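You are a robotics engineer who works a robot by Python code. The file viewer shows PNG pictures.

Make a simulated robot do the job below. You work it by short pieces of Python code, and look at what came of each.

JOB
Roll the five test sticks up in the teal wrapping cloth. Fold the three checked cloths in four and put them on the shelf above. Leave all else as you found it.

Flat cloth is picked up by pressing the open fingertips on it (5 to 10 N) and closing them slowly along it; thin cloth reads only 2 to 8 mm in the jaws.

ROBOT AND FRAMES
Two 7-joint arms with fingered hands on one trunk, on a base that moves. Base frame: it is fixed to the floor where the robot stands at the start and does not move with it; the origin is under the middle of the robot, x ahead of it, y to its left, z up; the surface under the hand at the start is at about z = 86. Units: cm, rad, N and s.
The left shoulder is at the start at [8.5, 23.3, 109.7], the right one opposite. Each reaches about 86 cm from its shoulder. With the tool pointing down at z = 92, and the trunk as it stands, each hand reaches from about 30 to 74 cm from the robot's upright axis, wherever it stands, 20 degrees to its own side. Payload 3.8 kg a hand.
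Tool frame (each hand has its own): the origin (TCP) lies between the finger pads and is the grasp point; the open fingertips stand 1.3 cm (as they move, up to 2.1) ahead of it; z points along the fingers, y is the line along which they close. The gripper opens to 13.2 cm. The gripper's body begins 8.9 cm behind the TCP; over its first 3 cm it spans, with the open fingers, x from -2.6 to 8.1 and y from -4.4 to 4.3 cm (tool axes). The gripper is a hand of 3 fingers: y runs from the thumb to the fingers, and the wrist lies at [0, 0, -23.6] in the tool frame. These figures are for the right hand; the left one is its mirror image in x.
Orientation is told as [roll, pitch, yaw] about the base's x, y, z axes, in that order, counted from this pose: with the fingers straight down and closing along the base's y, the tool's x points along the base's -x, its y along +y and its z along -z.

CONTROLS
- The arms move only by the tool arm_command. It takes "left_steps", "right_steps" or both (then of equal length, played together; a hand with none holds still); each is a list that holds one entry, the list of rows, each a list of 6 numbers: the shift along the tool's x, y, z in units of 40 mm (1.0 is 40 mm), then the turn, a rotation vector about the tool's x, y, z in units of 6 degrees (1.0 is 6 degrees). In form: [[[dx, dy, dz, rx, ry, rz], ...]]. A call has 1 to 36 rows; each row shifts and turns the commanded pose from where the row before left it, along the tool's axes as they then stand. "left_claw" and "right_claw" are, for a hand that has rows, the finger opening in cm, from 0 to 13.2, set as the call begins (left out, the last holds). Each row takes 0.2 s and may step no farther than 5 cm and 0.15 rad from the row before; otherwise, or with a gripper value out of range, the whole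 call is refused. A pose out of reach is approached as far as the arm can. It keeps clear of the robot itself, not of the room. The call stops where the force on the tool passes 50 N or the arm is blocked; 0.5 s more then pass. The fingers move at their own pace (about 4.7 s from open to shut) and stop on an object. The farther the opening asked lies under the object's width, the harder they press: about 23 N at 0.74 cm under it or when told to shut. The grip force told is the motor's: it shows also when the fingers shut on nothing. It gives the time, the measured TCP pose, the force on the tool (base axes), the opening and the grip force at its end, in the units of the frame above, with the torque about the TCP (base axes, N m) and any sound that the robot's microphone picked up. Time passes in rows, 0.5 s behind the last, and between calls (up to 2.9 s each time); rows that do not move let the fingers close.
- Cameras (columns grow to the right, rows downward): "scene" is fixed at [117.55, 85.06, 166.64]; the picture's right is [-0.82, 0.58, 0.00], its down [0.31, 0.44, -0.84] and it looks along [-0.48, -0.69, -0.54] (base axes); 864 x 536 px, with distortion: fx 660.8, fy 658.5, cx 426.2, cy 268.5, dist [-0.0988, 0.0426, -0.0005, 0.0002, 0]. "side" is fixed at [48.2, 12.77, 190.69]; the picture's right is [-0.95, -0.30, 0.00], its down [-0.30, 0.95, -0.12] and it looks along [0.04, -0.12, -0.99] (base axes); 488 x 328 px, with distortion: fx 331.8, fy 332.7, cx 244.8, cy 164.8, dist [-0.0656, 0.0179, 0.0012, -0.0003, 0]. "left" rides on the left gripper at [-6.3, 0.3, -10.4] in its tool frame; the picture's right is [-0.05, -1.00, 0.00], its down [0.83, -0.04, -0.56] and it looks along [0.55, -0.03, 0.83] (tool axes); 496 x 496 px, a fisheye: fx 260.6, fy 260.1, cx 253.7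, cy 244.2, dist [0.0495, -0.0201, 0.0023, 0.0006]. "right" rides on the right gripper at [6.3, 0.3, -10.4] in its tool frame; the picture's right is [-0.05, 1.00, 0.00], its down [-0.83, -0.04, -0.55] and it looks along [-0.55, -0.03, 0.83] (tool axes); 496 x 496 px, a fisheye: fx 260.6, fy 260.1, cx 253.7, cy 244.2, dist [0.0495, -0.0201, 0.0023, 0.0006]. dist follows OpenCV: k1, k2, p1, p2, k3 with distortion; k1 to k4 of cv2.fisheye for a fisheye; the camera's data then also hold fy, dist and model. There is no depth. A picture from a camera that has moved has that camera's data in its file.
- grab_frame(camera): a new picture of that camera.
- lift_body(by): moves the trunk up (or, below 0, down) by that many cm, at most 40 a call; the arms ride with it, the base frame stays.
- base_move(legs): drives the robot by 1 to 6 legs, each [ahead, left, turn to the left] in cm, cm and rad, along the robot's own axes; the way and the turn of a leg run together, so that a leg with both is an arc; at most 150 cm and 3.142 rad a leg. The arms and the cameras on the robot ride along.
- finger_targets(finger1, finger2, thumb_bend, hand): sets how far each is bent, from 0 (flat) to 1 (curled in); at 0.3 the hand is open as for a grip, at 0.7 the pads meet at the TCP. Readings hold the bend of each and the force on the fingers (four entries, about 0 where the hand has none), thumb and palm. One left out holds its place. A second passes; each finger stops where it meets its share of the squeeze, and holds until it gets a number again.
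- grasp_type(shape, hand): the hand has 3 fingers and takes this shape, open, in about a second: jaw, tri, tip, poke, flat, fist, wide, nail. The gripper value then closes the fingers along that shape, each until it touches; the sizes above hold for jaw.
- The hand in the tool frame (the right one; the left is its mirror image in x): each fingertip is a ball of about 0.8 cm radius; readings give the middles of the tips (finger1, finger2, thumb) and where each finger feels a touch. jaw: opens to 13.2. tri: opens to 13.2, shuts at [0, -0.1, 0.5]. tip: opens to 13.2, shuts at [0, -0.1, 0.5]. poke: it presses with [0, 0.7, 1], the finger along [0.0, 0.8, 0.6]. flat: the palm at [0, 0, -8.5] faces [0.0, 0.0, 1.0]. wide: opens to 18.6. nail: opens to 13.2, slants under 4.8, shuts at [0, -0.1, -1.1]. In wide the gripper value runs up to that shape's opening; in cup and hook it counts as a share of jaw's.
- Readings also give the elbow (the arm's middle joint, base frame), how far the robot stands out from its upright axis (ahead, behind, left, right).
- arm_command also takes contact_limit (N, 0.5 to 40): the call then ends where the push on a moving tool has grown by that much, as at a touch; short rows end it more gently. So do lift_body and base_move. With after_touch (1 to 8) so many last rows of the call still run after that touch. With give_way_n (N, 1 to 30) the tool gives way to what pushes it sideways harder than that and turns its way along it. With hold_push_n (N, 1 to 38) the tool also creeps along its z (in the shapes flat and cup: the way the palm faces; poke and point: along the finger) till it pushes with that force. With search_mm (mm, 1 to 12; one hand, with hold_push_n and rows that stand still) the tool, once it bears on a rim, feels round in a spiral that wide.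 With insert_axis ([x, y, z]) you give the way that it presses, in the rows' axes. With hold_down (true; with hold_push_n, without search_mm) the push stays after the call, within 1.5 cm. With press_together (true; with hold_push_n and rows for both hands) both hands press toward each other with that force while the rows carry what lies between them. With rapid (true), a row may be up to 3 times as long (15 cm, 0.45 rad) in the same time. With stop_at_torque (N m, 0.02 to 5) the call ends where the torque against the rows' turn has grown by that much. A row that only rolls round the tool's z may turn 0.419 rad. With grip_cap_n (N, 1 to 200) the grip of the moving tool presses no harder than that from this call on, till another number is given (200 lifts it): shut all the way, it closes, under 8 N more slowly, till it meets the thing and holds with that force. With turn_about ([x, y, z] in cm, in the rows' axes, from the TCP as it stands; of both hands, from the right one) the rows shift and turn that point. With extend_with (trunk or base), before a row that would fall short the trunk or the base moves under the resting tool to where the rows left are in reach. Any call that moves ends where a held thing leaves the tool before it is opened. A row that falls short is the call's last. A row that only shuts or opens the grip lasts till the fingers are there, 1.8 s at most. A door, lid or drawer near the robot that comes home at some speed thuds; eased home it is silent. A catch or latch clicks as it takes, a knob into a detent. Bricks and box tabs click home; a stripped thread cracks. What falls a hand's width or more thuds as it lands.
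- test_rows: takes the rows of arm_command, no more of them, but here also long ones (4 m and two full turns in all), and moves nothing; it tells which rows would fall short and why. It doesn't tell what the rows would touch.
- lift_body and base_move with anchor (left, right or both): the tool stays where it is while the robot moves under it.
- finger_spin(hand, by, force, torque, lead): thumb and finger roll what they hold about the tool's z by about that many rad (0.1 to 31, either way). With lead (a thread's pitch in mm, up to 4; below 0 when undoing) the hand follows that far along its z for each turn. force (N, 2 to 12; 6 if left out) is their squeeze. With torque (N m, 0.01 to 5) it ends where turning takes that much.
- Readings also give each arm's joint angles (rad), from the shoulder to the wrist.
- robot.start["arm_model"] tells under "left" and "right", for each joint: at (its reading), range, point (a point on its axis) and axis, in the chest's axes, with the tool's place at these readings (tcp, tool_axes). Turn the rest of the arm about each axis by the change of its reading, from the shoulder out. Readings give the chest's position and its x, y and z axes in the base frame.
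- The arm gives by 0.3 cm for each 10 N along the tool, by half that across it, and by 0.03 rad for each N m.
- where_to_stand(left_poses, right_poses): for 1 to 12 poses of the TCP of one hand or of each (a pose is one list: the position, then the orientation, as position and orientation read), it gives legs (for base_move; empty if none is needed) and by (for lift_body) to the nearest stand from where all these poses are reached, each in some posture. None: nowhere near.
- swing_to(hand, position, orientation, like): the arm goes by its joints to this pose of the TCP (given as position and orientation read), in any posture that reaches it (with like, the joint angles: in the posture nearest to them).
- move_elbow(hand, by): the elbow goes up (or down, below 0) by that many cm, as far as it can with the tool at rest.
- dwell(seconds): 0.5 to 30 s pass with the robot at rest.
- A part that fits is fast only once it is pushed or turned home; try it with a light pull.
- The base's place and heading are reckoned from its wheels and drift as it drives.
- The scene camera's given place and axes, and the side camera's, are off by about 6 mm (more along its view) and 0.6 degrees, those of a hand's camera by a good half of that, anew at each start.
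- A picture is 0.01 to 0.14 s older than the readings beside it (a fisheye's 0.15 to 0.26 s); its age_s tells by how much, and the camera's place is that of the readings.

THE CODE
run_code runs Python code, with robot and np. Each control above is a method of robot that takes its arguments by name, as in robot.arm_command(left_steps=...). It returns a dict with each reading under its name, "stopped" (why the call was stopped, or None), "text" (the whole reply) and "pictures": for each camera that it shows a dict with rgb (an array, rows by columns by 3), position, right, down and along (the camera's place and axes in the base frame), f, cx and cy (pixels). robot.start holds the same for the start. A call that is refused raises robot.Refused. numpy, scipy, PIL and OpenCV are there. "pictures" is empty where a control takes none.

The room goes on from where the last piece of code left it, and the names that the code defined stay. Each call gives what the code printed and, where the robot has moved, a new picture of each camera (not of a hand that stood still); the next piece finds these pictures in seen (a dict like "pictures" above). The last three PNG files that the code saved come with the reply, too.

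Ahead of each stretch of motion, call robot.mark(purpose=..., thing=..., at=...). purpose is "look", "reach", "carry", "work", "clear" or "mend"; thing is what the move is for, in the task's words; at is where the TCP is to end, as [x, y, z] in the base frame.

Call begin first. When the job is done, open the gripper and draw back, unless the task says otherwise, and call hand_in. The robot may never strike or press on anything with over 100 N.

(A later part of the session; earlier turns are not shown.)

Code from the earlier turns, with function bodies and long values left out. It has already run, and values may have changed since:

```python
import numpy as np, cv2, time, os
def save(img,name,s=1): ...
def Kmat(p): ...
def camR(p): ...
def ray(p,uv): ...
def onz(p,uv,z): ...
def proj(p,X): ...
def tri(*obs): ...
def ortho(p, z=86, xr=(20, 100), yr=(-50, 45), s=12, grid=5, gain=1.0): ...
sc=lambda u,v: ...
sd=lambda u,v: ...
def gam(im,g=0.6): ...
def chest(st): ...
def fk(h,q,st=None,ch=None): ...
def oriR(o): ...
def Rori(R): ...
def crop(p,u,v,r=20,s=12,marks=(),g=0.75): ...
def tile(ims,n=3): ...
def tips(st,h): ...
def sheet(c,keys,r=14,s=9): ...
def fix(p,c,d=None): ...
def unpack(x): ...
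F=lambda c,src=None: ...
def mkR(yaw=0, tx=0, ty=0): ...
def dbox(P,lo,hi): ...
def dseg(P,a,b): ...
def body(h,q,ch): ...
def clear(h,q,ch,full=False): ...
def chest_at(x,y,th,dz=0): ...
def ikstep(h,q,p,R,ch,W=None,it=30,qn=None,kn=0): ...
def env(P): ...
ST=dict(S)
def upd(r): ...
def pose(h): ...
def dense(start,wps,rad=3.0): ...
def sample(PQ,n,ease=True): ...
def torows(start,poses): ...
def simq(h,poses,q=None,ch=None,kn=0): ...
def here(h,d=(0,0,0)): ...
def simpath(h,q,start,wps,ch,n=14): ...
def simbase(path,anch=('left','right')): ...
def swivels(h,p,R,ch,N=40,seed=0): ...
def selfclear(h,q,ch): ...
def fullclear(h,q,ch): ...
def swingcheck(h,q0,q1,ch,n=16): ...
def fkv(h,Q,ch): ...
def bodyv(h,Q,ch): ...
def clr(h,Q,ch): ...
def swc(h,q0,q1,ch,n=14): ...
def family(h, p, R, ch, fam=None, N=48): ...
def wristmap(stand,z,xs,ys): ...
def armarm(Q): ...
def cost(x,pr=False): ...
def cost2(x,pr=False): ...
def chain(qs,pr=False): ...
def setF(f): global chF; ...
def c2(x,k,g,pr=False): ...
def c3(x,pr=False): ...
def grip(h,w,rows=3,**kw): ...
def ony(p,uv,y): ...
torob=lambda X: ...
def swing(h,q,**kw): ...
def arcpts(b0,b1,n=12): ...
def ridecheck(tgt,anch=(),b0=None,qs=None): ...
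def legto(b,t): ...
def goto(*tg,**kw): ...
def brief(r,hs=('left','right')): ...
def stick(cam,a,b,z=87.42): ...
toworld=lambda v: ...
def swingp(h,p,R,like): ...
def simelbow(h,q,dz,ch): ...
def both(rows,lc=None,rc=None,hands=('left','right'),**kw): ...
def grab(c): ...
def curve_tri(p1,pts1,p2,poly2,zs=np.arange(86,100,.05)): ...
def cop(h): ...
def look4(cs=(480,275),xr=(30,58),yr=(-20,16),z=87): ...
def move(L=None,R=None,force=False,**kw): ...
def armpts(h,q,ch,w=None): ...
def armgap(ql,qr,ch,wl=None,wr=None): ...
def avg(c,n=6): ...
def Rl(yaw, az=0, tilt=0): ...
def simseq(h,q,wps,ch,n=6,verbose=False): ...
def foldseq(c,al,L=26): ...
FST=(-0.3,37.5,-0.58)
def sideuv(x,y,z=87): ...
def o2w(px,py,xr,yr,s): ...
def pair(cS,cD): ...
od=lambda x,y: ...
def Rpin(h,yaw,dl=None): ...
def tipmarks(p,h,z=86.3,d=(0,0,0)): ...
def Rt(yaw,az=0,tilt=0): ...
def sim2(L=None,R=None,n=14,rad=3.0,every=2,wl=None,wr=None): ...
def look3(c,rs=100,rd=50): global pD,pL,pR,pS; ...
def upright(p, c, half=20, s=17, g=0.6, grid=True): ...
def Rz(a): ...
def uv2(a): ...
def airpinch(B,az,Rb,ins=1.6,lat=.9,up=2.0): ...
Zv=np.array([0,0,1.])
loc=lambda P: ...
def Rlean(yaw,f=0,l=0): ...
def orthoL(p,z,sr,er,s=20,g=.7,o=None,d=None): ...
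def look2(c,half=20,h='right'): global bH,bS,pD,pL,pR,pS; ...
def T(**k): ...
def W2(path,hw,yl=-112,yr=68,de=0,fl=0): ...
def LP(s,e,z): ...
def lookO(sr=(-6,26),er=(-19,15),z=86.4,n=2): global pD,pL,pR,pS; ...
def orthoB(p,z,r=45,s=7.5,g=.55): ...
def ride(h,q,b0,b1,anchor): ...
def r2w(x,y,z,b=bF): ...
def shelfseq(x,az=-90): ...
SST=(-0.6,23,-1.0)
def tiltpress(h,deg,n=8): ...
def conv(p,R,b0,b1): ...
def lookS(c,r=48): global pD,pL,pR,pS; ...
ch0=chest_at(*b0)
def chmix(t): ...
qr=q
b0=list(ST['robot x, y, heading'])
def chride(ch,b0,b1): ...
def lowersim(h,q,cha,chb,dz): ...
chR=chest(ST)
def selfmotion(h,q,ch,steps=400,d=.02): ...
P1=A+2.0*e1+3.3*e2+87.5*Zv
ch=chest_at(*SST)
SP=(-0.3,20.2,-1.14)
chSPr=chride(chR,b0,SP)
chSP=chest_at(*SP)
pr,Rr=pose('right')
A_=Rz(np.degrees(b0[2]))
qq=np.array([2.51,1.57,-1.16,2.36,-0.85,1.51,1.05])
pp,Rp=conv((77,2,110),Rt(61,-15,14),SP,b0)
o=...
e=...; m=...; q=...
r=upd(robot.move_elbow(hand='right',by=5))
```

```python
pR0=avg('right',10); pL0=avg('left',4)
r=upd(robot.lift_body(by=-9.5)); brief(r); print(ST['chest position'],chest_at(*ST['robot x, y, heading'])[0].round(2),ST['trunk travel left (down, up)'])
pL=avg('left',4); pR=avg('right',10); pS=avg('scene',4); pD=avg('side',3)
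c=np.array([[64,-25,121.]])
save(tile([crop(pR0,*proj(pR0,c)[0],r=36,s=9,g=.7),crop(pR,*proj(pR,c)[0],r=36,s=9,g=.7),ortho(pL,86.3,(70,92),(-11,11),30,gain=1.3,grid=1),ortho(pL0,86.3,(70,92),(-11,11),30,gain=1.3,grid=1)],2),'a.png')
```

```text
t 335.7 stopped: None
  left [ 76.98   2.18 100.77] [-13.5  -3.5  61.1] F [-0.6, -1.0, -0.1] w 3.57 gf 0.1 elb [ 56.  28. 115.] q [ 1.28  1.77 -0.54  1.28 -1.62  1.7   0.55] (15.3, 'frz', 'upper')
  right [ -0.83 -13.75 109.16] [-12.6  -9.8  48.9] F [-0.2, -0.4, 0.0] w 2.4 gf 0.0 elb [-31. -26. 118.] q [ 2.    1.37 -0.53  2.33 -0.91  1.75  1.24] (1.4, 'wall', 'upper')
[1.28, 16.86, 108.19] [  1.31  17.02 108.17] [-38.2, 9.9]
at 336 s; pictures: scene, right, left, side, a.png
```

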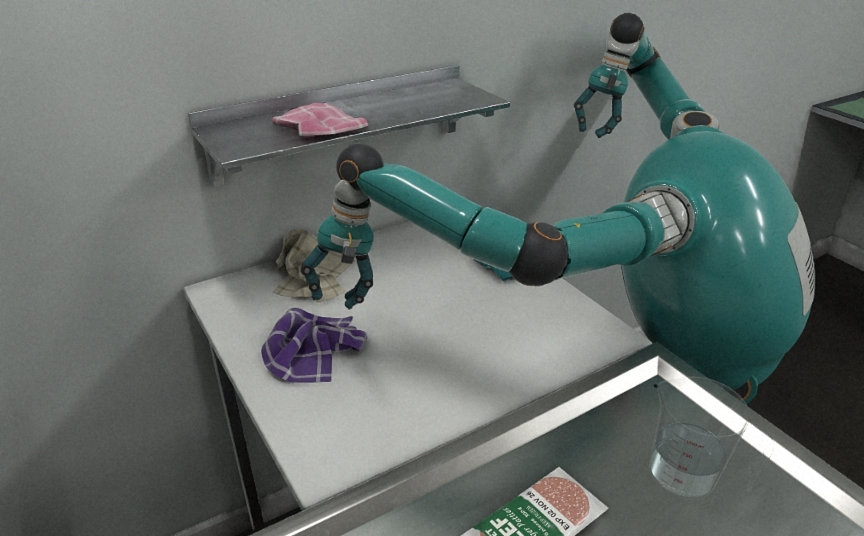

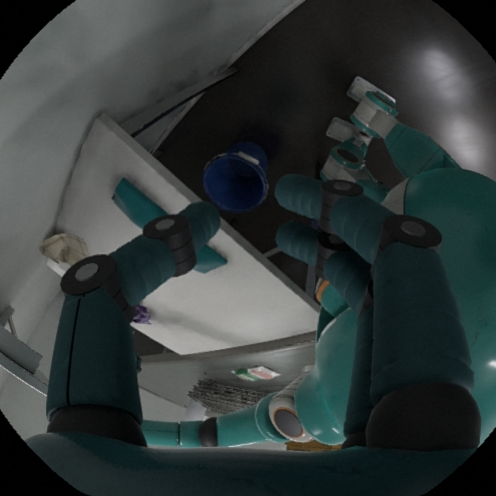

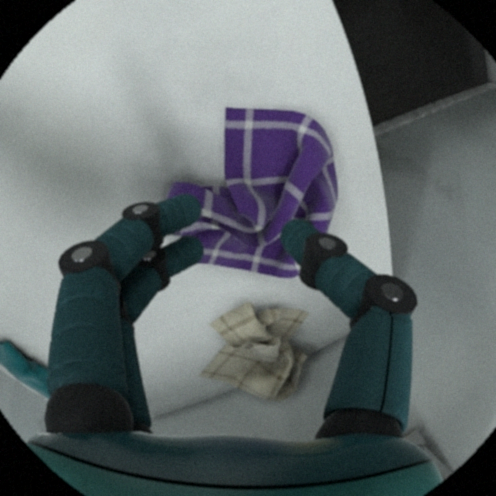

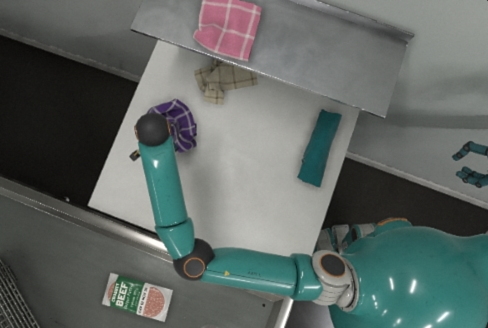

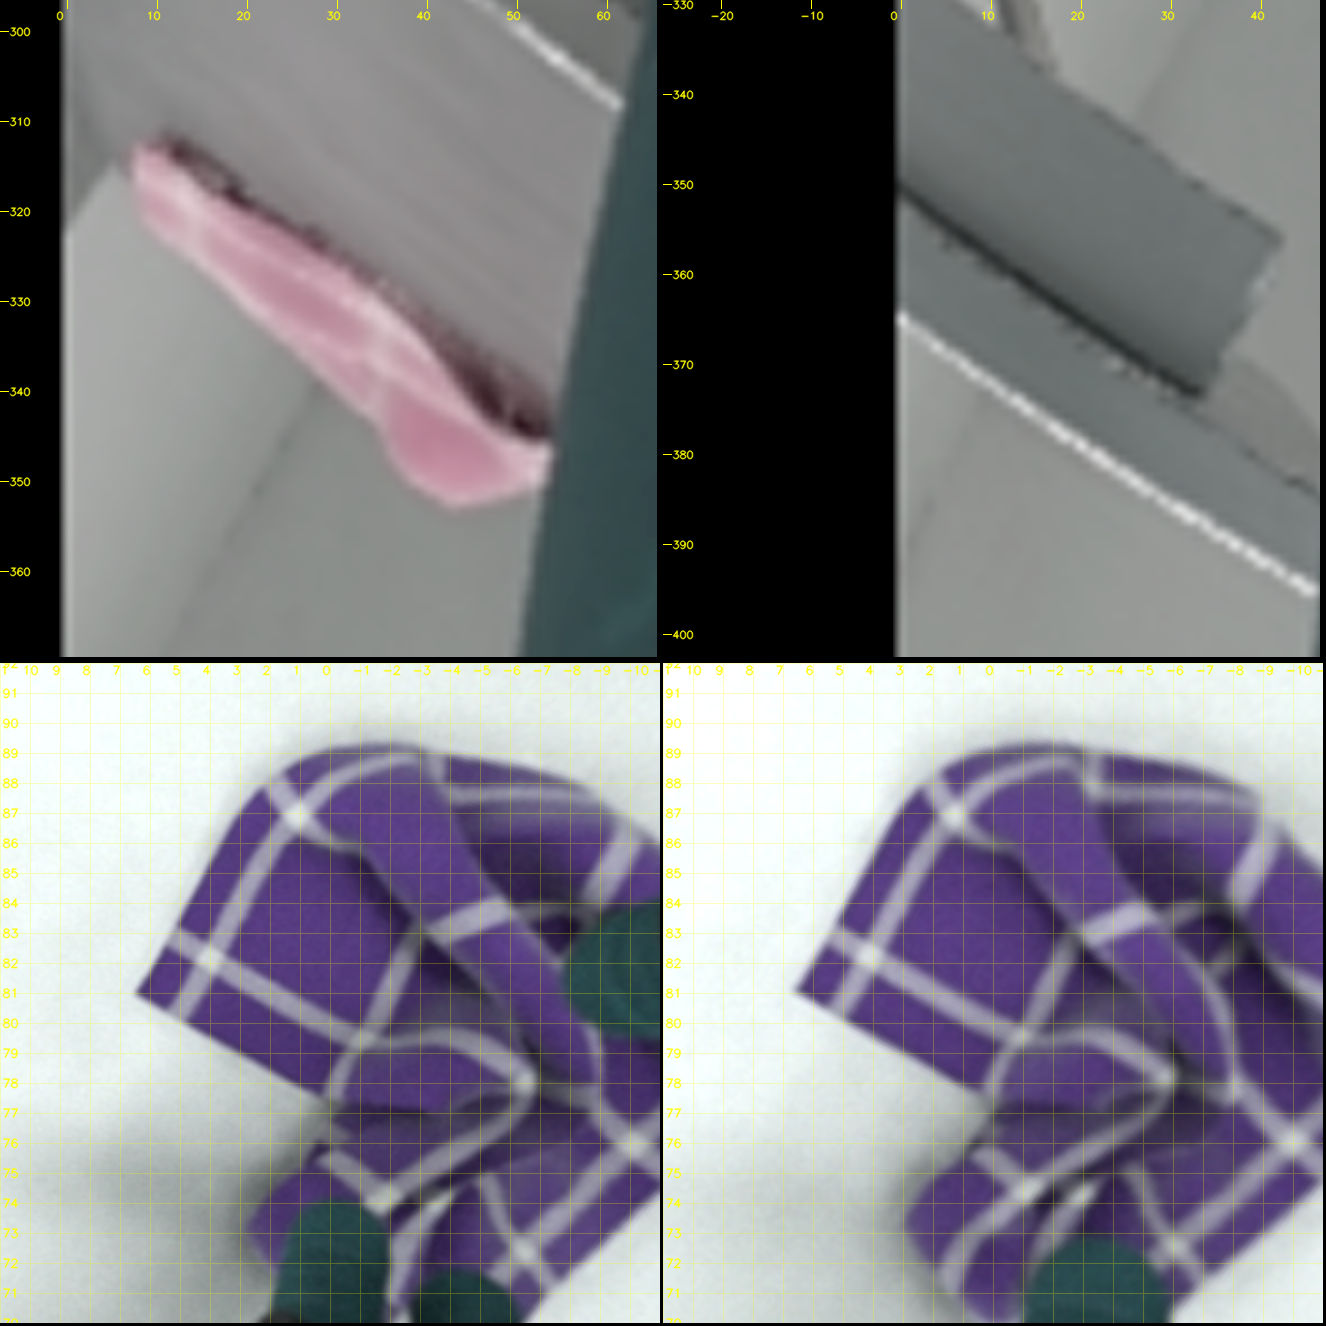

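```python
A=np.array([81.0,6.45,0]); e1=uv2(-118.9); e2=uv2(-29.5)
P1=A+2.05*e1+3.45*e2+87.5*Zv; bP=list(ST['robot x, y, heading']); ch=chest(ST)
Rp1=Rpin('left',61,1.2)
for dz in (0,5,8):
    q=simelbow('left',ST['left_joint angles'],dz,ch) if dz else np.array(ST['left_joint angles']); print(dz,q.round(2))
    o=simseq('left',q,[(P1+3*Zv,Rp1),(P1,Rp1),(P1+[-2,-2,6],Rt(61,-20,3)),((72,-6,108),Rt(61,-25,15)),((60,-7,120),Rt(61,-35,28)),((51,0,122),Rt(61,-50,35))],ch,verbose=True)
    print(ride('left',o[-1][3],bP,FST,True))
print(ride('right',np.array(ST['right_joint angles']),bP,FST,False))
print(np.array(ST['left_fingertips']).round(2))
```

```text
0 [ 1.28  1.77 -0.54  1.28 -1.62  1.7   0.55]
   l [83.   3.  90.5] ((12.0, 'table', 'hand'), 0.2, np.float64(0.12)) [ 1.74  1.29 -0.8   0.16 -1.93  1.71 -0.1 ] [ 55.  12. 112.]
   l [83.   3.  87.5] ((9.0, 'table', 'hand'), 0.0, np.float64(0.04)) [ 1.71  1.24 -0.79  0.08 -1.93  1.65 -0.14] [ 55.  11. 110.]
   l [81.   1.  93.5] ((12.2, 'table', 'hand'), 2.6, np.float64(0.02)) [ 1.89  1.21 -0.47  0.05 -2.38  1.71 -0.13] [ 54.  10. 115.]
   l [ 72  -6 108] ((5.5, 'shelf', 'hand'), 9.2, np.float64(0.02)) [ 2.33  1.06 -0.77  0.05 -2.4   1.84  0.04] [ 48.   6. 124.]
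   l [ 60  -7 120] ((6.3, 'shelf', 'hand'), 16.9, np.float64(0.02)) [ 2.7   0.88 -0.93  0.05 -2.41  1.99  0.18] [ 40.   5. 132.]
   l [ 51   0 122] ((17.8, 'frz', 'upper'), 27.7, np.float64(0.02)) [ 2.95  0.81 -1.01  0.05 -2.35  1.99  0.19] [ 35.   9. 137.]
(array([ 2.814,  0.346, -1.763,  0.296, -1.115,  1.338,  0.512]), np.float64(15.1), np.float64(0.83), 21.0)
5 [ 2.65  1.83 -2.13  1.3  -1.47  1.51  0.55]
   l [83.   3.  90.5] ((11.9, 'table', 'hand'), 0.2, np.float64(0.07)) [ 1.87  1.27 -2.1   0.11 -0.74  1.64 -0.14] [ 55.  11. 111.]
   l [83.   3.  87.5] ((9.0, 'table', 'hand'), 0.0, np.float64(0.04)) [ 1.78  1.25 -2.08  0.08 -0.7   1.6  -0.15] [ 55.  11. 109.]
   l [81.   1.  93.5] ((11.9, 'table', 'hand'), 2.8, np.float64(0.02)) [ 1.95  1.22 -2.55  0.05 -0.34  1.67 -0.13] [ 54.  10. 111.]
   l [ 72  -6 108] ((4.7, 'shelf', 'hand'), 10.0, np.float64(0.02)) [ 2.34  1.06 -2.55  0.05 -0.59  1.83  0.04] [ 50.   5. 120.]
   l [ 60  -7 120] ((4.8, 'shelf', 'hand'), 47.9, np.float64(0.02)) [ 2.85  0.89 -2.55  0.05 -0.08  1.99  0.09] [ 41.   6. 133.]
   l [ 51   0 122] ((18.0, 'frz', 'upper'), 51.5, np.float64(0.02)) [ 2.95  0.87 -2.55  0.05 -0.15  1.99  0.21] [ 39.   8. 135.]
(array([ 2.755,  0.321, -1.815,  0.201, -0.417,  1.294,  0.28 ]), np.float64(12.7), np.float64(0.87), 20.7)
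8 [ 2.95  1.79 -2.51  1.29 -1.41  1.45  0.54]
   l [83.   3.  90.5] ((11.9, 'table', 'hand'), 0.2, np.float64(0.03)) [ 1.91  1.29 -2.32  0.16 -0.56  1.61 -0.14] [ 55.  12. 111.]
   l [83.   3.  87.5] ((9.0, 'table', 'hand'), 0.0, np.float64(0.04)) [ 1.79  1.24 -2.28  0.08 -0.51  1.6  -0.16] [ 55.  11. 108.]
   l [81.   1.  93.5] ((11.9, 'table', 'hand'), 2.8, np.float64(0.02)) [ 1.95  1.22 -2.55  0.05 -0.34  1.67 -0.13] [ 54.  10. 111.]
   l [ 72  -6 108] ((4.7, 'shelf', 'hand'), 10.0, np.float64(0.02)) [ 2.34  1.06 -2.55  0.05 -0.59  1.83  0.04] [ 50.   5. 120.]
   l [ 60  -7 120] ((4.8, 'shelf', 'hand'), 47.9, np.float64(0.02)) [ 2.85  0.89 -2.55  0.05 -0.08  1.99  0.09] [ 41.   6. 133.]
   l [ 51   0 122] ((18.0, 'frz', 'upper'), 51.5, np.float64(0.02)) [ 2.95  0.87 -2.55  0.05 -0.15  1.99  0.21] [ 39.   8. 135.]
(array([ 2.755,  0.321, -1.815,  0.201, -0.417,  1.294,  0.28 ]), np.float64(12.7), np.float64(0.87), 20.7)
(array([ 2.002,  1.372, -0.529,  2.334, -0.911,  1.747,  1.244]), np.float64(1.6), np.float64(1.37), 0)
[[-1.16  2.7   0.55]
 [ 1.21  2.81  0.43]
 [-0.07 -2.77  0.5 ]]
at 336 s; pictures: none, as the robot has not moved
```

```python
for SP2 in [(0.3,19.4,-1.19),(0.6,19.8,-1.18)]:
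  ch=chest_at(*SP2); print(SP2,clear('right',ST['right_joint angles'],ch))
  for dz in (0,2.5):
    q=simelbow('left',ST['left_joint angles'],dz,ch) if dz else np.array(ST['left_joint angles']); print(dz,q.round(2))
    o=simseq('left',q,[(P1+3*Zv,Rp1),(P1,Rp1),(P1+[-2,-3,6],Rt(61,-20,2)),((73,-7,108),Rt(61,-25,12)),((62,-8,120),Rt(61,-30,28)),((53,-5,122),Rt(61,-45,35))],ch,verbose=True)
    print(ride('left',o[-1][3],SP2,FST,True))
```

```text
(0.3, 19.4, -1.19) (2.0, 'wall', 'upper')
0 [ 1.28  1.77 -0.54  1.28 -1.62  1.7   0.55]
   l [83.   3.  90.5] ((12.0, 'table', 'hand'), 0.0, np.float64(0.26)) [ 1.37  1.53 -0.66  0.59 -1.7   1.74  0.1 ] [ 58.  17. 110.]
   l [83.   3.  87.5] ((9.0, 'table', 'hand'), 0.0, np.float64(0.29)) [ 1.28  1.52 -0.65  0.62 -1.66  1.68  0.12] [ 58.  18. 109.]
   l [81.  -0.  93.5] ((11.0, 'table', 'hand'), 0.0, np.float64(0.26)) [ 1.34  1.59 -0.62  0.82 -1.67  1.75  0.28] [ 58.  19. 111.]
   l [ 73  -7 108] ((7.6, 'shelf', 'hand'), 0.0, np.float64(0.06)) [ 1.75  1.63 -0.73  1.18 -1.73  1.95  0.64] [ 57.  18. 116.]
   l [ 62  -8 120] ((7.9, 'shelf', 'hand'), 0.0, np.float64(0.02)) [ 2.51  1.71 -1.31  1.61 -1.63  1.99  1.02] [ 55.  21. 122.]
   l [ 53  -5 122] ((13.3, 'shelf', 'hand'), 0.0, np.float64(0.02)) [ 2.66  1.81 -1.25  1.96 -1.46  1.99  1.33] [ 55.  24. 122.]
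(array([ 2.619,  0.299, -1.326,  0.388, -1.578,  1.513,  0.755]), np.float64(9.9), np.float64(1.81), 0.0)
2.5 [ 1.76  1.83 -1.14  1.31 -1.53  1.6   0.55]
   l [83.   3.  90.5] ((12.0, 'table', 'hand'), 0.0, np.float64(0.38)) [ 1.62  1.6  -1.26  0.6  -1.35  1.62  0.1 ] [ 57.  17. 113.]
   l [83.   3.  87.5] ((9.0, 'table', 'hand'), 0.0, np.float64(0.42)) [ 1.54  1.59 -1.26  0.64 -1.3   1.55  0.11] [ 57.  18. 111.]
   l [81.  -0.  93.5] ((11.0, 'table', 'hand'), 0.0, np.float64(0.39)) [ 1.68  1.67 -1.23  0.84 -1.39  1.62  0.28] [ 57.  19. 114.]
   l [ 73  -7 108] ((7.6, 'shelf', 'hand'), 0.0, np.float64(0.15)) [ 2.    1.69 -1.1   1.19 -1.61  1.85  0.65] [ 56.  19. 118.]
   l [ 62  -8 120] ((7.9, 'shelf', 'hand'), 0.0, np.float64(0.04)) [ 2.61  1.72 -1.43  1.62 -1.61  1.96  1.02] [ 55.  21. 123.]
   l [ 53  -5 122] ((13.3, 'shelf', 'hand'), 0.0, np.float64(0.03)) [ 2.72  1.81 -1.32  1.96 -1.46  1.98  1.33] [ 55.  25. 122.]
(array([ 2.626,  0.301, -1.369,  0.388, -1.535,  1.504,  0.755]), np.float64(9.9), np.float64(1.81), 0.0)
(0.6, 19.8, -1.18) (2.1, 'wall', 'upper')
0 [ 1.28  1.77 -0.54  1.28 -1.62  1.7   0.55]
   l [83.   3.  90.5] ((12.0, 'table', 'hand'), 0.0, np.float64(0.26)) [ 1.39  1.51 -0.66  0.61 -1.72  1.75  0.12] [ 58.  18. 110.]
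   l [83.   3.  87.5] ((9.0, 'table', 'hand'), 0.0, np.float64(0.29)) [ 1.3   1.5  -0.65  0.64 -1.68  1.69  0.14] [ 58.  18. 109.]
   l [81.  -0.  93.5] ((11.0, 'table', 'hand'), 0.0, np.float64(0.25)) [ 1.37  1.57 -0.62  0.83 -1.69  1.76  0.29] [ 58.  19. 111.]
   l [ 73  -7 108] ((7.6, 'shelf', 'hand'), 0.0, np.float64(0.05)) [ 1.77  1.6  -0.73  1.17 -1.74  1.95  0.65] [ 57.  18. 116.]
   l [ 62  -8 120] ((7.9, 'shelf', 'hand'), 0.0, np.float64(0.02)) [ 2.48  1.69 -1.27  1.61 -1.63  1.99  1.03] [ 55.  21. 122.]
   l [ 53  -5 122] ((13.3, 'shelf', 'hand'), 0.0, np.float64(0.02)) [ 2.58  1.78 -1.17  1.95 -1.47  1.99  1.34] [ 55.  24. 122.]
(array([ 2.609,  0.296, -1.269,  0.388, -1.635,  1.525,  0.754]), np.float64(9.9), np.float64(1.78), 0.0)
2.5 [ 1.76  1.83 -1.14  1.31 -1.53  1.6   0.55]
   l [83.   3.  90.5] ((12.0, 'table', 'hand'), 0.0, np.float64(0.38)) [ 1.63  1.58 -1.25  0.62 -1.37  1.63  0.12] [ 58.  18. 112.]
   l [83.   3.  87.5] ((9.0, 'table', 'hand'), 0.0, np.float64(0.42)) [ 1.55  1.58 -1.25  0.65 -1.32  1.56  0.13] [ 58.  18. 111.]
   l [81.  -0.  93.5] ((11.0, 'table', 'hand'), 0.0, np.float64(0.39)) [ 1.69  1.65 -1.23  0.84 -1.41  1.62  0.29] [ 57.  19. 114.]
   l [ 73  -7 108] ((7.6, 'shelf', 'hand'), 0.0, np.float64(0.15)) [ 2.01  1.66 -1.11  1.18 -1.61  1.86  0.66] [ 57.  19. 118.]
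   l [ 62  -8 120] ((7.9, 'shelf', 'hand'), 0.0, np.float64(0.05)) [ 2.58  1.69 -1.39  1.61 -1.61  1.96  1.03] [ 55.  21. 123.]
   l [ 53  -5 122] ((13.3, 'shelf', 'hand'), 0.0, np.float64(0.04)) [ 2.68  1.79 -1.28  1.95 -1.46  1.97  1.34] [ 55.  25. 122.]
(array([ 2.621,  0.299, -1.341,  0.388, -1.563,  1.51 ,  0.755]), np.float64(9.9), np.float64(1.79), 0.0)
at 336 s; pictures: none, as the robot has not moved
```

```python
goto((0.4,19.6,-1.185))
pL=avg('left',4)
def refine_edge(p,a,b,z=86.2,n=14,w=1.0):
    # dark cloth on a light table: fit the edge between a and b
    a=np.array(a[:2],float); b=np.array(b[:2],float); d=(b-a)/np.linalg.norm(b-a); nn=np.array([-d[1],d[0]]); g=p['rgb'].astype(np.float32).mean(2); out=[]
    for t in np.linspace(0,1,n):
        o=np.arange(-w,w,.02); P=np.c_[a+t*(b-a)+o[:,None]*nn,np.full(len(o),z)]; uv=proj(p,P).astype(np.float32)
        v=cv2.remap(g,uv[:,0][None],uv[:,1][None],cv2.INTER_LINEAR)[0]; gr=np.abs(np.gradient(cv2.GaussianBlur(v[None],(0,0),4)[0])); out.append(P[gr.argmax(),:2])
    out=np.array(out); m=np.median(out,0); u=np.linalg.svd(out-out.mean(0))[2][0]; u*=np.sign(u@d); return out.mean(0),u
def cornerfit(p,A,e1,e2,l=(1.0,5.5),z=86.2,w=1.0):
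    m1,u1=refine_edge(p,A+l[0]*e1,A+l[1]*e1,z,w=w); m2,u2=refine_edge(p,A+l[0]*e2,A+l[1]*e2,z,w=w)
    t=np.linalg.solve(np.c_[u1,-u2],m2-m1); return np.r_[m1+t[0]*u1,0],np.degrees(np.arctan2(u1[1],u1[0])),np.degrees(np.arctan2(u2[1],u2[0]))
print(cornerfit(pL,A,e1,e2,w=.7))
save(ortho(pL,86.2,(72,92),(-9,11),36,gain=1.3,grid=1),'a.png')
```

```text
base [ 0.02  19.71  -1.183] chest [1.83, 15.8, 108.19]
t 336.9 stopped: None
  left [ 76.85  -2.46 100.63] [-13.4  -3.6  58.5] F [-0.8, -0.7, -0.2] w 3.57 gf 0.0 elb [ 57.  24. 115.] q [ 1.28  1.77 -0.55  1.28 -1.62  1.7   0.55] (13.2, 'shelf', 'hand')
  right [ -1.7  -14.7  109.06] [-12.5  -9.8  46.2] F [0.0, -0.2, 0.3] w 2.4 gf 0.0 elb [-32. -25. 118.] q [ 2.    1.37 -0.53  2.33 -0.91  1.74  1.24] (1.8, 'wall', 'upper')
(array([81.013,  6.405,  0.   ]), np.float64(-119.35838909542592), np.float64(-28.859663792514727))
at 337 s; pictures: scene, right, left, side, a.png
```

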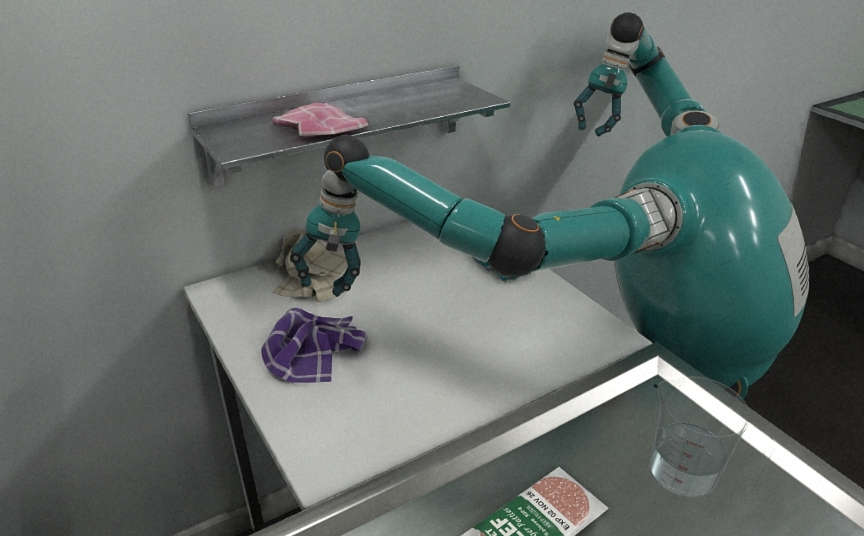

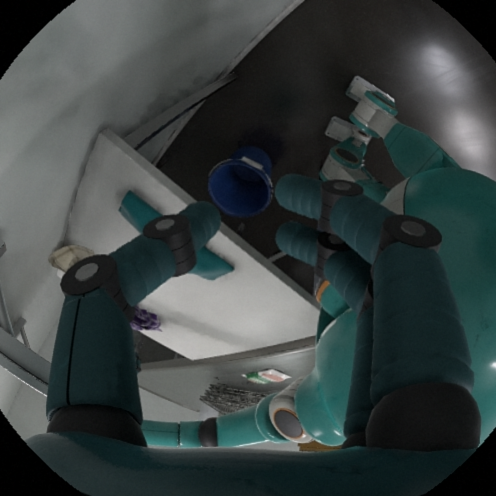

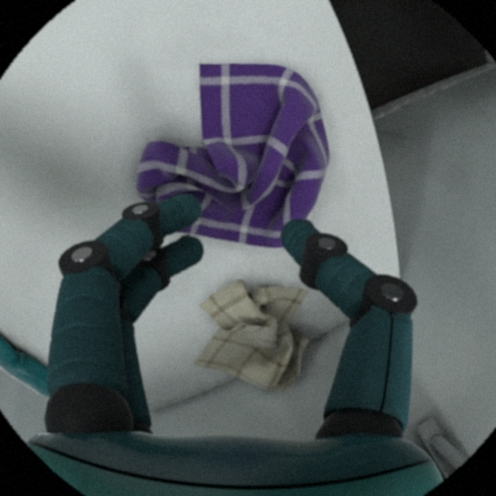

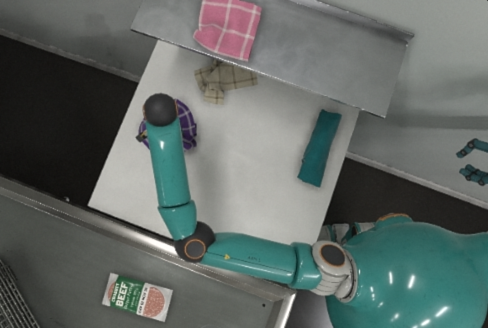

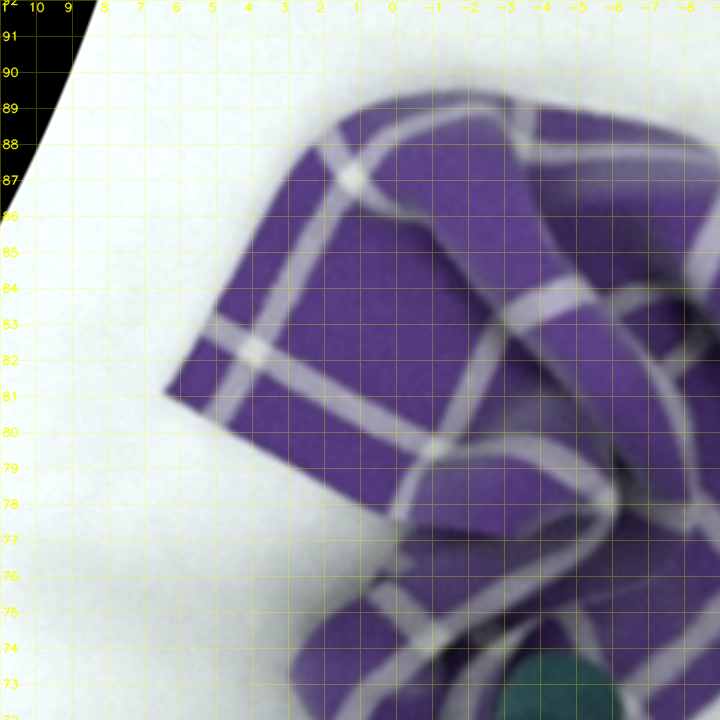

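```python
A=np.array([81.02,6.42,0]); e1=uv2(-119.3); e2=uv2(-29)
P1=A+2.05*e1+3.45*e2+87.5*Zv; Rp1=Rpin('left',61,1.1); ch=chest(ST)
o=simseq('left',ST['left_joint angles'],[(P1+[-1.2,0,6],Rt(61,-15,3)),(P1+2*Zv,Rp1),(P1,Rp1)],ch,verbose=True)
assert o[-1][3][3]>.45
move(L=[(P1+[-1.2,0,6],Rt(61,-15,3)),(P1+2*Zv,Rp1)],n=7)
pL=avg('left',4); print(cornerfit(pL,A,e1,e2,l=(.6,3),w=.6))
save(tile([crop(pL,248,190,r=110,s=3,marks=tipmarks(pL,'left'),g=.6),ortho(pL,86.2,(75,91),(-5,11),41,gain=1.3,grid=1)],2),'a.png'); print(tips(ST,'left').round(2))
```

```text
l [81.8  3.  93.5] ((14.9, 'shelf', 'hand'), 0.0, np.float64(0.3)) [ 1.25  1.66 -0.61  0.87 -1.59  1.7   0.26] [ 58.  22. 112.]
   l [83.   3.  89.5] ((11.0, 'table', 'hand'), 0.0, np.float64(0.28)) [ 1.36  1.52 -0.67  0.6  -1.69  1.72  0.11] [ 58.  17. 110.]
   l [83.   3.  87.5] ((9.0, 'table', 'hand'), 0.0, np.float64(0.31)) [ 1.3   1.51 -0.66  0.62 -1.67  1.68  0.12] [ 58.  18. 109.]
t 338.7 stopped: None
  left [82.99  3.09 89.54] [ 0.9  0.1 61. ] F [-0.5, -0.3, -0.2] w 3.57 gf 0.1 elb [ 58.  18. 110.] q [ 1.34  1.52 -0.66  0.62 -1.69  1.72  0.12] (11.1, 'table', 'hand')
(array([80.954,  6.555,  0.   ]), np.float64(-118.61288268033206), np.float64(-28.672378032083333))
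[[81.18  5.42 89.03]
 [79.94  3.4  89.16]
 [85.44  1.81 89.  ]]
at 339 s; pictures: scene, left, side, a.png
```

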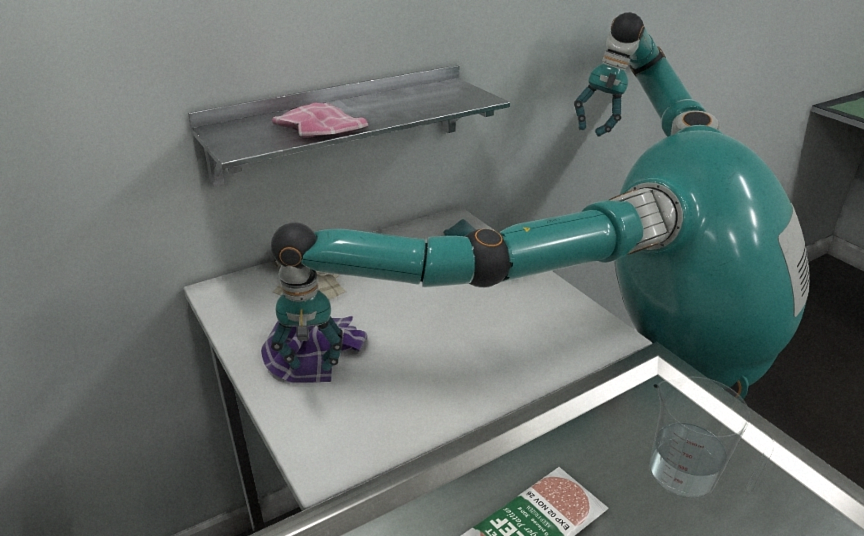

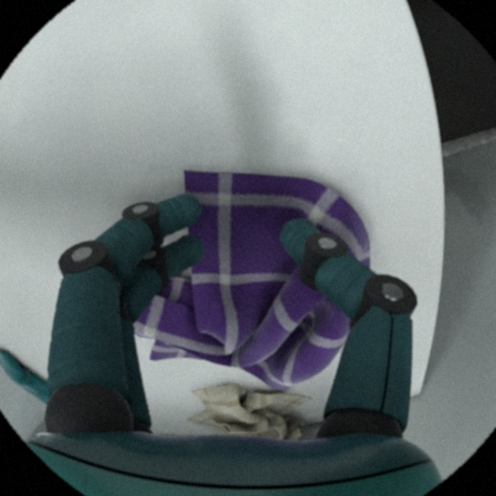

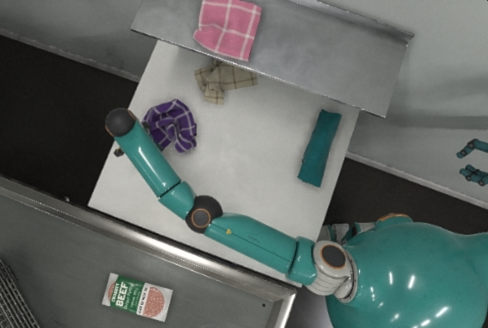

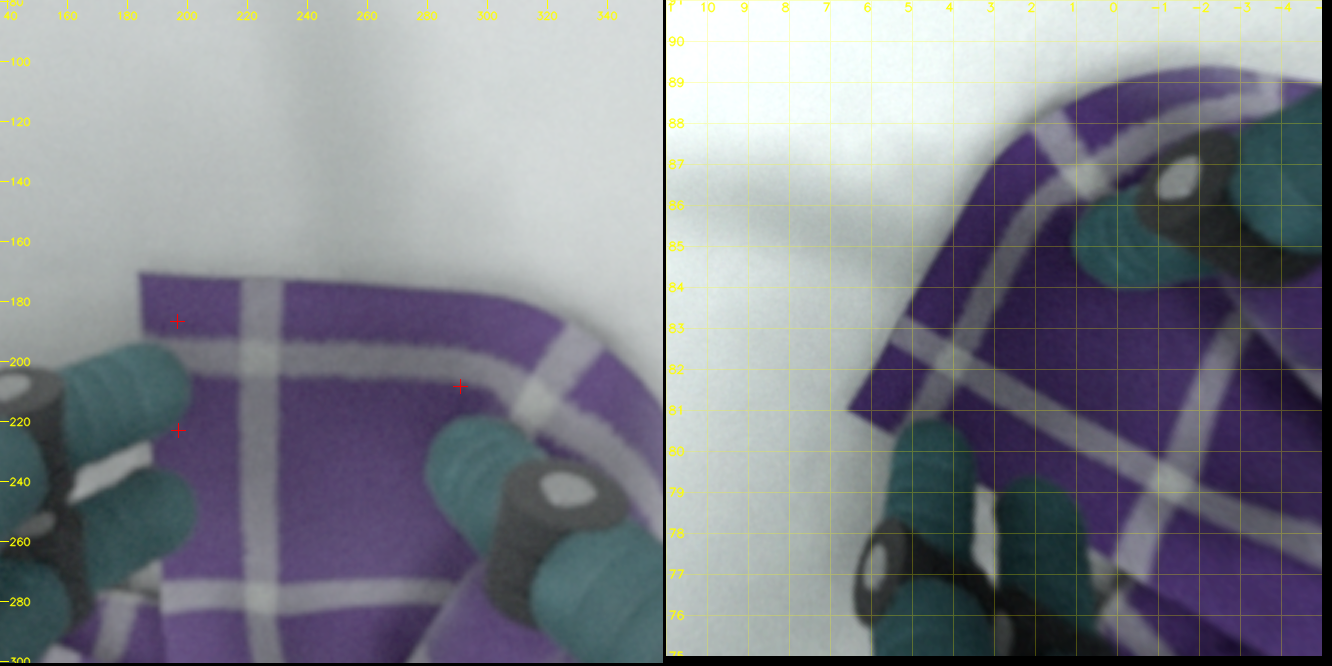

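```python
p=pose('left')[0]; tgt=np.array([p[0],p[1],87.85])+.15*e2
move(L=[(tgt,Rp1)],n=2)
both(4,hands=('left',),hold_push_n=8); print(cop('left'),ST['left_finger forces'])
```

```text
t 339.4 stopped: None
  left [83.1   2.96 87.82] [ 1.4  0.  60.9] F [-0.4, -0.1, -0.1] w 3.57 gf 0.1 elb [ 58.  17. 109.] q [ 1.33  1.5  -0.66  0.59 -1.69  1.7   0.1 ] (9.3, 'table', 'hand')
t 340.6 stopped: None
  left [83.08  2.96 87.55] [ 1.   0.1 61. ] F [-0.6, -0.2, 7.5] w 3.91 gf 0.1 elb [ 58.  17. 109.] q [ 1.31  1.5  -0.66  0.6  -1.68  1.68  0.11] (9.0, 'table', 'hand')
[-1.19 -2.06] [0.0, 0.1, 0.0, 0.0, 4.9, 0.0]
at 341 s; pictures: scene, left, side
```

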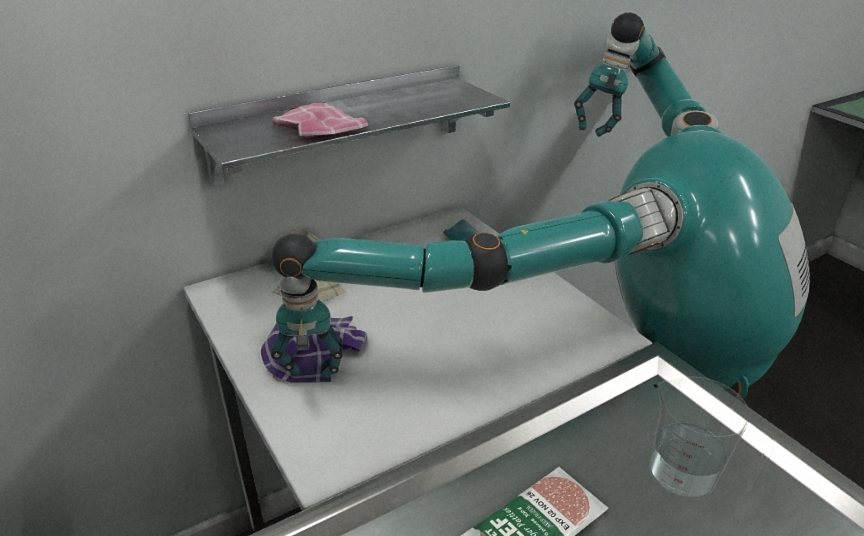

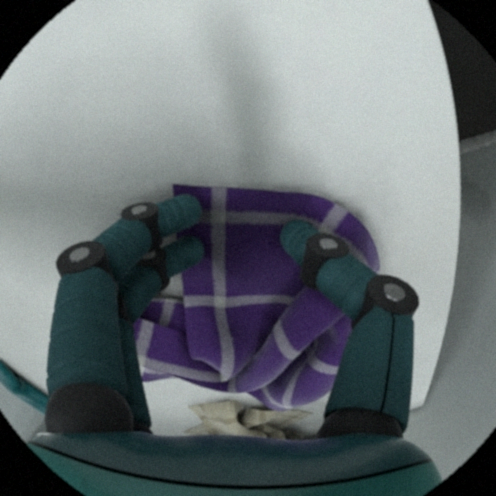

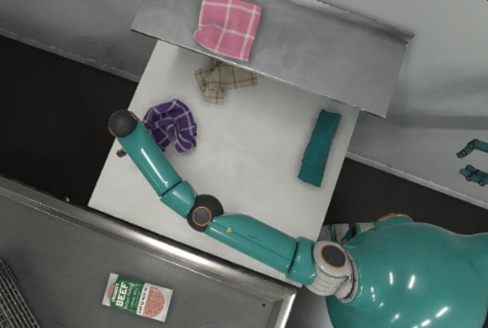

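```python
tiltpress('left',-.7); print(ST['left_finger forces'],ST.get('left_touch'))
```

```text
t 341.7 stopped: None
  left [83.01  3.02 87.57] [ 0.5  0.2 61.1] F [-1.1, -1.0, 9.3] w 3.86 gf 0.0 elb [ 58.  18. 109.] q [ 1.28  1.52 -0.65  0.64 -1.66  1.67  0.13] (9.0, 'table', 'hand')
cop [-1.36  1.42]
[0.0, 0.0, 0.0, 0.0, 0.8, 0.0] [None, None, [-0.37, -3.22, 1.42]]
at 342 s; pictures: scene, side
```

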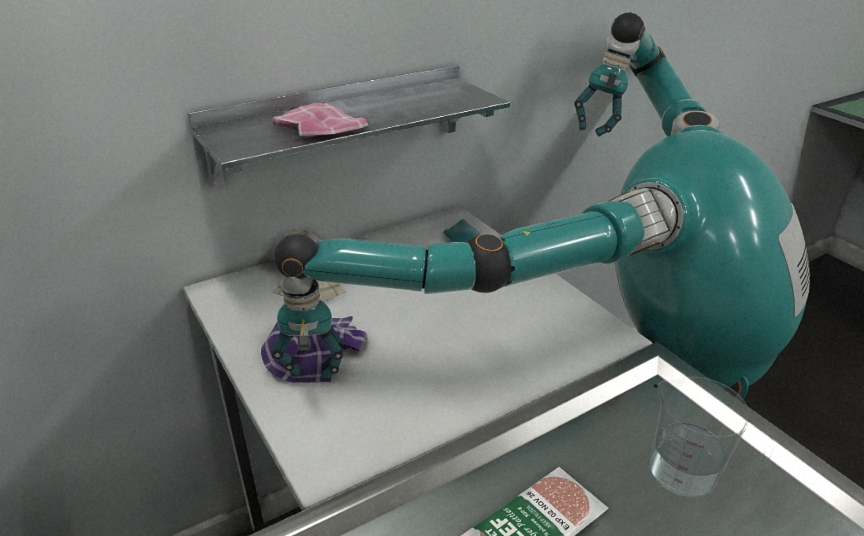

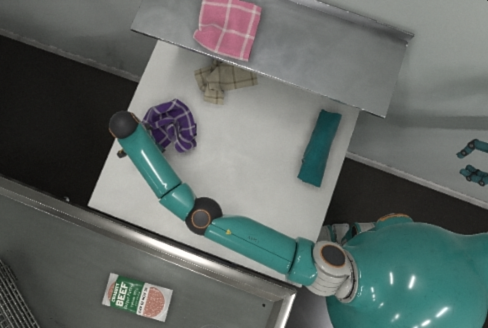

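```python
robot.mark(purpose='work',thing='purple checked cloth',at=[83.0,3.0,87.5])
both(11,lc=0,hands=('left',),hold_push_n=8); print(cop('left'),ST['left_finger forces'],ST.get('left_touch'))
pL=avg('left',3); pS=avg('scene',3)
save(tile([crop(pL,248,220,r=100,s=3,g=.6),crop(pS,310,360,r=50,s=6,g=.6)],2),'a.png')
```

```text
t 346.4 stopped: None
  left [83.11  3.03 87.6 ] [ 0.3  0.1 61.1] F [-2.0, -0.5, 7.4] w 0.0 gf 22.4 elb [ 58.  18. 109.] q [ 1.28  1.52 -0.65  0.64 -1.66  1.66  0.13] (9.0, 'table', 'hand')
[-2.01 -0.09] [0.1, 0.0, 0.1, 0.0, 0.0, 0.0] [None, None, [-0.37, -3.22, 1.42]]
at 347 s; pictures: scene, left, side, a.png
```

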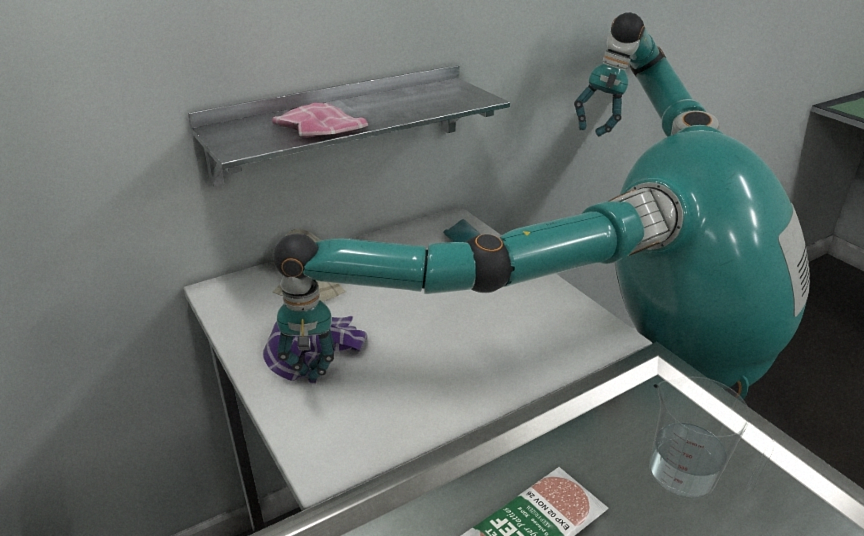

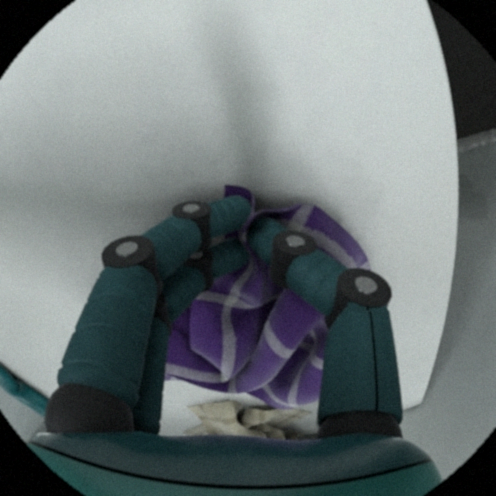

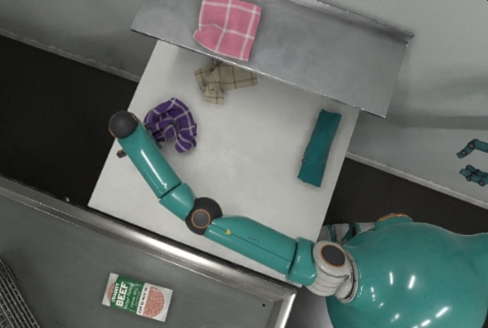

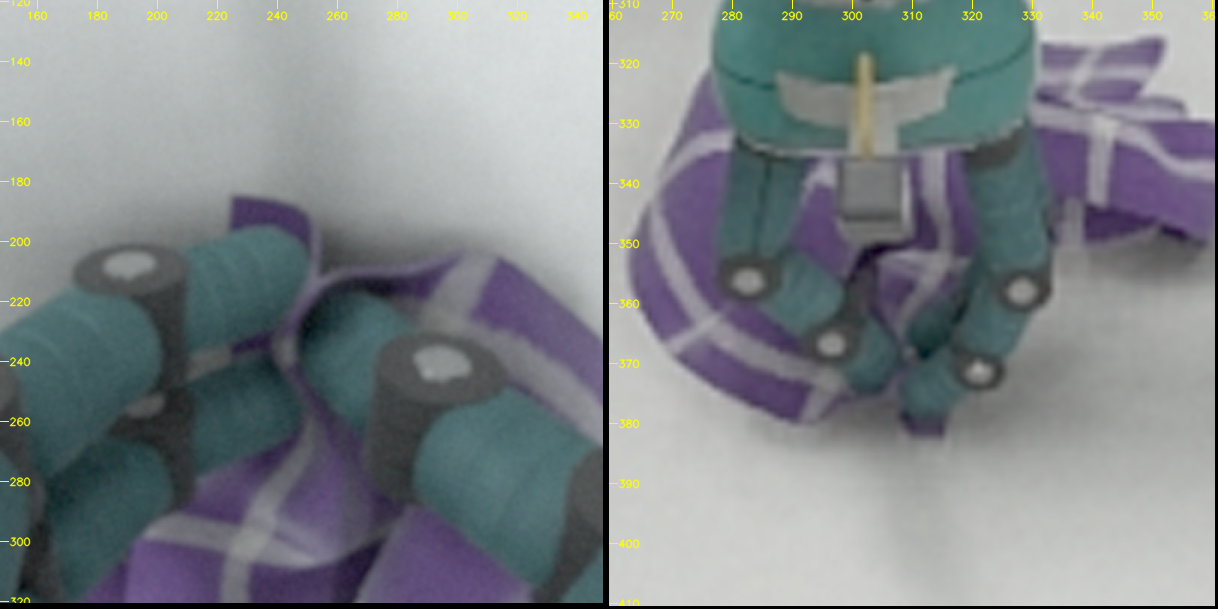

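```python
ch=chest(ST); bP=list(ST['robot x, y, heading']); p=pose('left')[0]
for W in ([(p+[-1.5,-1.5,6],Rt(61,-20,3)),((76,-6,107),Rt(61,-20,18)),((66,-8,119),Rt(61,-20,35)),((57,-7,122),Rt(61,-25,42))],
          [(p+[-1.5,-1.5,6],Rt(61,-20,3)),((76,-6,107),Rt(61,-20,18)),((66,-8,119),Rt(61,-25,35)),((54,-5,122),Rt(61,-35,42))]):
    o=simseq('left',ST['left_joint angles'],W,ch,verbose=True); q=o[-1][3]
    mid=(-0.4,26,-0.96)
    q1,*a=ride('left',q,bP,mid,True); print(q1.round(2),a); q2,*a=ride('left',q1,mid,FST,True); print(q2.round(2),a)
    o=simseq('left',q2,[((50,17,120),Rt(61,-35,30))],chest_at(*FST),verbose=True)
    q1,*a=ride('left',q,bP,mid,False); print('free',fk('left',q1,ch=chest_at(*mid))[0].round(1)); q2,*a=ride('left',q1,mid,FST,True); print(q2.round(2),a)
```

```text
l [81.6  1.5 93.6] ((12.0, 'table', 'hand'), 0.0, np.float64(0.28)) [ 1.3   1.62 -0.61  0.84 -1.65  1.73  0.27] [ 58.  20. 111.]
   l [ 76  -6 107] ((8.9, 'shelf', 'hand'), 0.0, np.float64(0.14)) [ 1.57  1.64 -0.56  1.21 -1.84  1.87  0.6 ] [ 57.  20. 115.]
   l [ 66  -8 119] ((8.7, 'shelf', 'hand'), 0.0, np.float64(0.04)) [ 2.27  1.71 -1.1   1.63 -1.82  1.97  0.94] [ 55.  21. 121.]
   l [ 57  -7 122] ((11.3, 'shelf', 'hand'), 0.0, np.float64(0.03)) [ 2.89  1.72 -1.65  1.93 -1.69  1.97  1.24] [ 54.  23. 124.]
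[ 2.73  1.25 -1.66  1.58 -1.66  1.69  1.22] [np.float64(8.6), np.float64(1.72), 0.0]
[ 2.63  0.15 -1.6   0.19 -1.56  1.42  0.66] [np.float64(8.6), np.float64(1.25), 2.4]
   l [ 50  17 120] ((14.8, 'beak', 'upper'), 0.0, np.float64(0.25)) [ 2.72  1.09 -1.49  1.64 -1.34  1.61  1.2 ] [ 44.  52. 131.]
free [ 60.8  12.6 121.9]
[ 2.69  0.86 -1.62  1.26 -1.63  1.6   1.18] [np.float64(15.0), np.float64(1.72), 0.0]
   l [81.6  1.5 93.6] ((12.0, 'table', 'hand'), 0.0, np.float64(0.28)) [ 1.3   1.62 -0.61  0.84 -1.65  1.73  0.27] [ 58.  20. 111.]
   l [ 76  -6 107] ((8.9, 'shelf', 'hand'), 0.0, np.float64(0.14)) [ 1.57  1.64 -0.56  1.21 -1.84  1.87  0.6 ] [ 57.  20. 115.]
   l [ 66  -8 119] ((8.8, 'shelf', 'hand'), 0.0, np.float64(0.03)) [ 2.03  1.7  -0.81  1.63 -1.84  1.98  0.93] [ 56.  21. 119.]
   l [ 54  -5 122] ((12.0, 'shelf', 'hand'), 0.0, np.float64(0.02)) [ 2.76  1.8  -1.39  2.05 -1.6   1.99  1.33] [ 54.  25. 123.]
[ 2.64  1.36 -1.45  1.75 -1.65  1.73  1.32] [np.float64(10.4), np.float64(1.8), 0.0]
[ 2.61  0.4  -1.42  0.69 -1.67  1.46  0.93] [np.float64(10.4), np.float64(1.36), 0.0]
   l [ 50  17 120] ((14.1, 'beak', 'upper'), 0.0, np.float64(0.3)) [ 2.6   1.07 -1.31  1.64 -1.42  1.71  1.22] [ 46.  51. 129.]
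free [ 57.4  13.9 121.9]
[ 2.62  0.99 -1.44  1.49 -1.66  1.63  1.31] [np.float64(13.6), np.float64(1.8), 0.0]
at 347 s; pictures: none, as the robot has not moved
```

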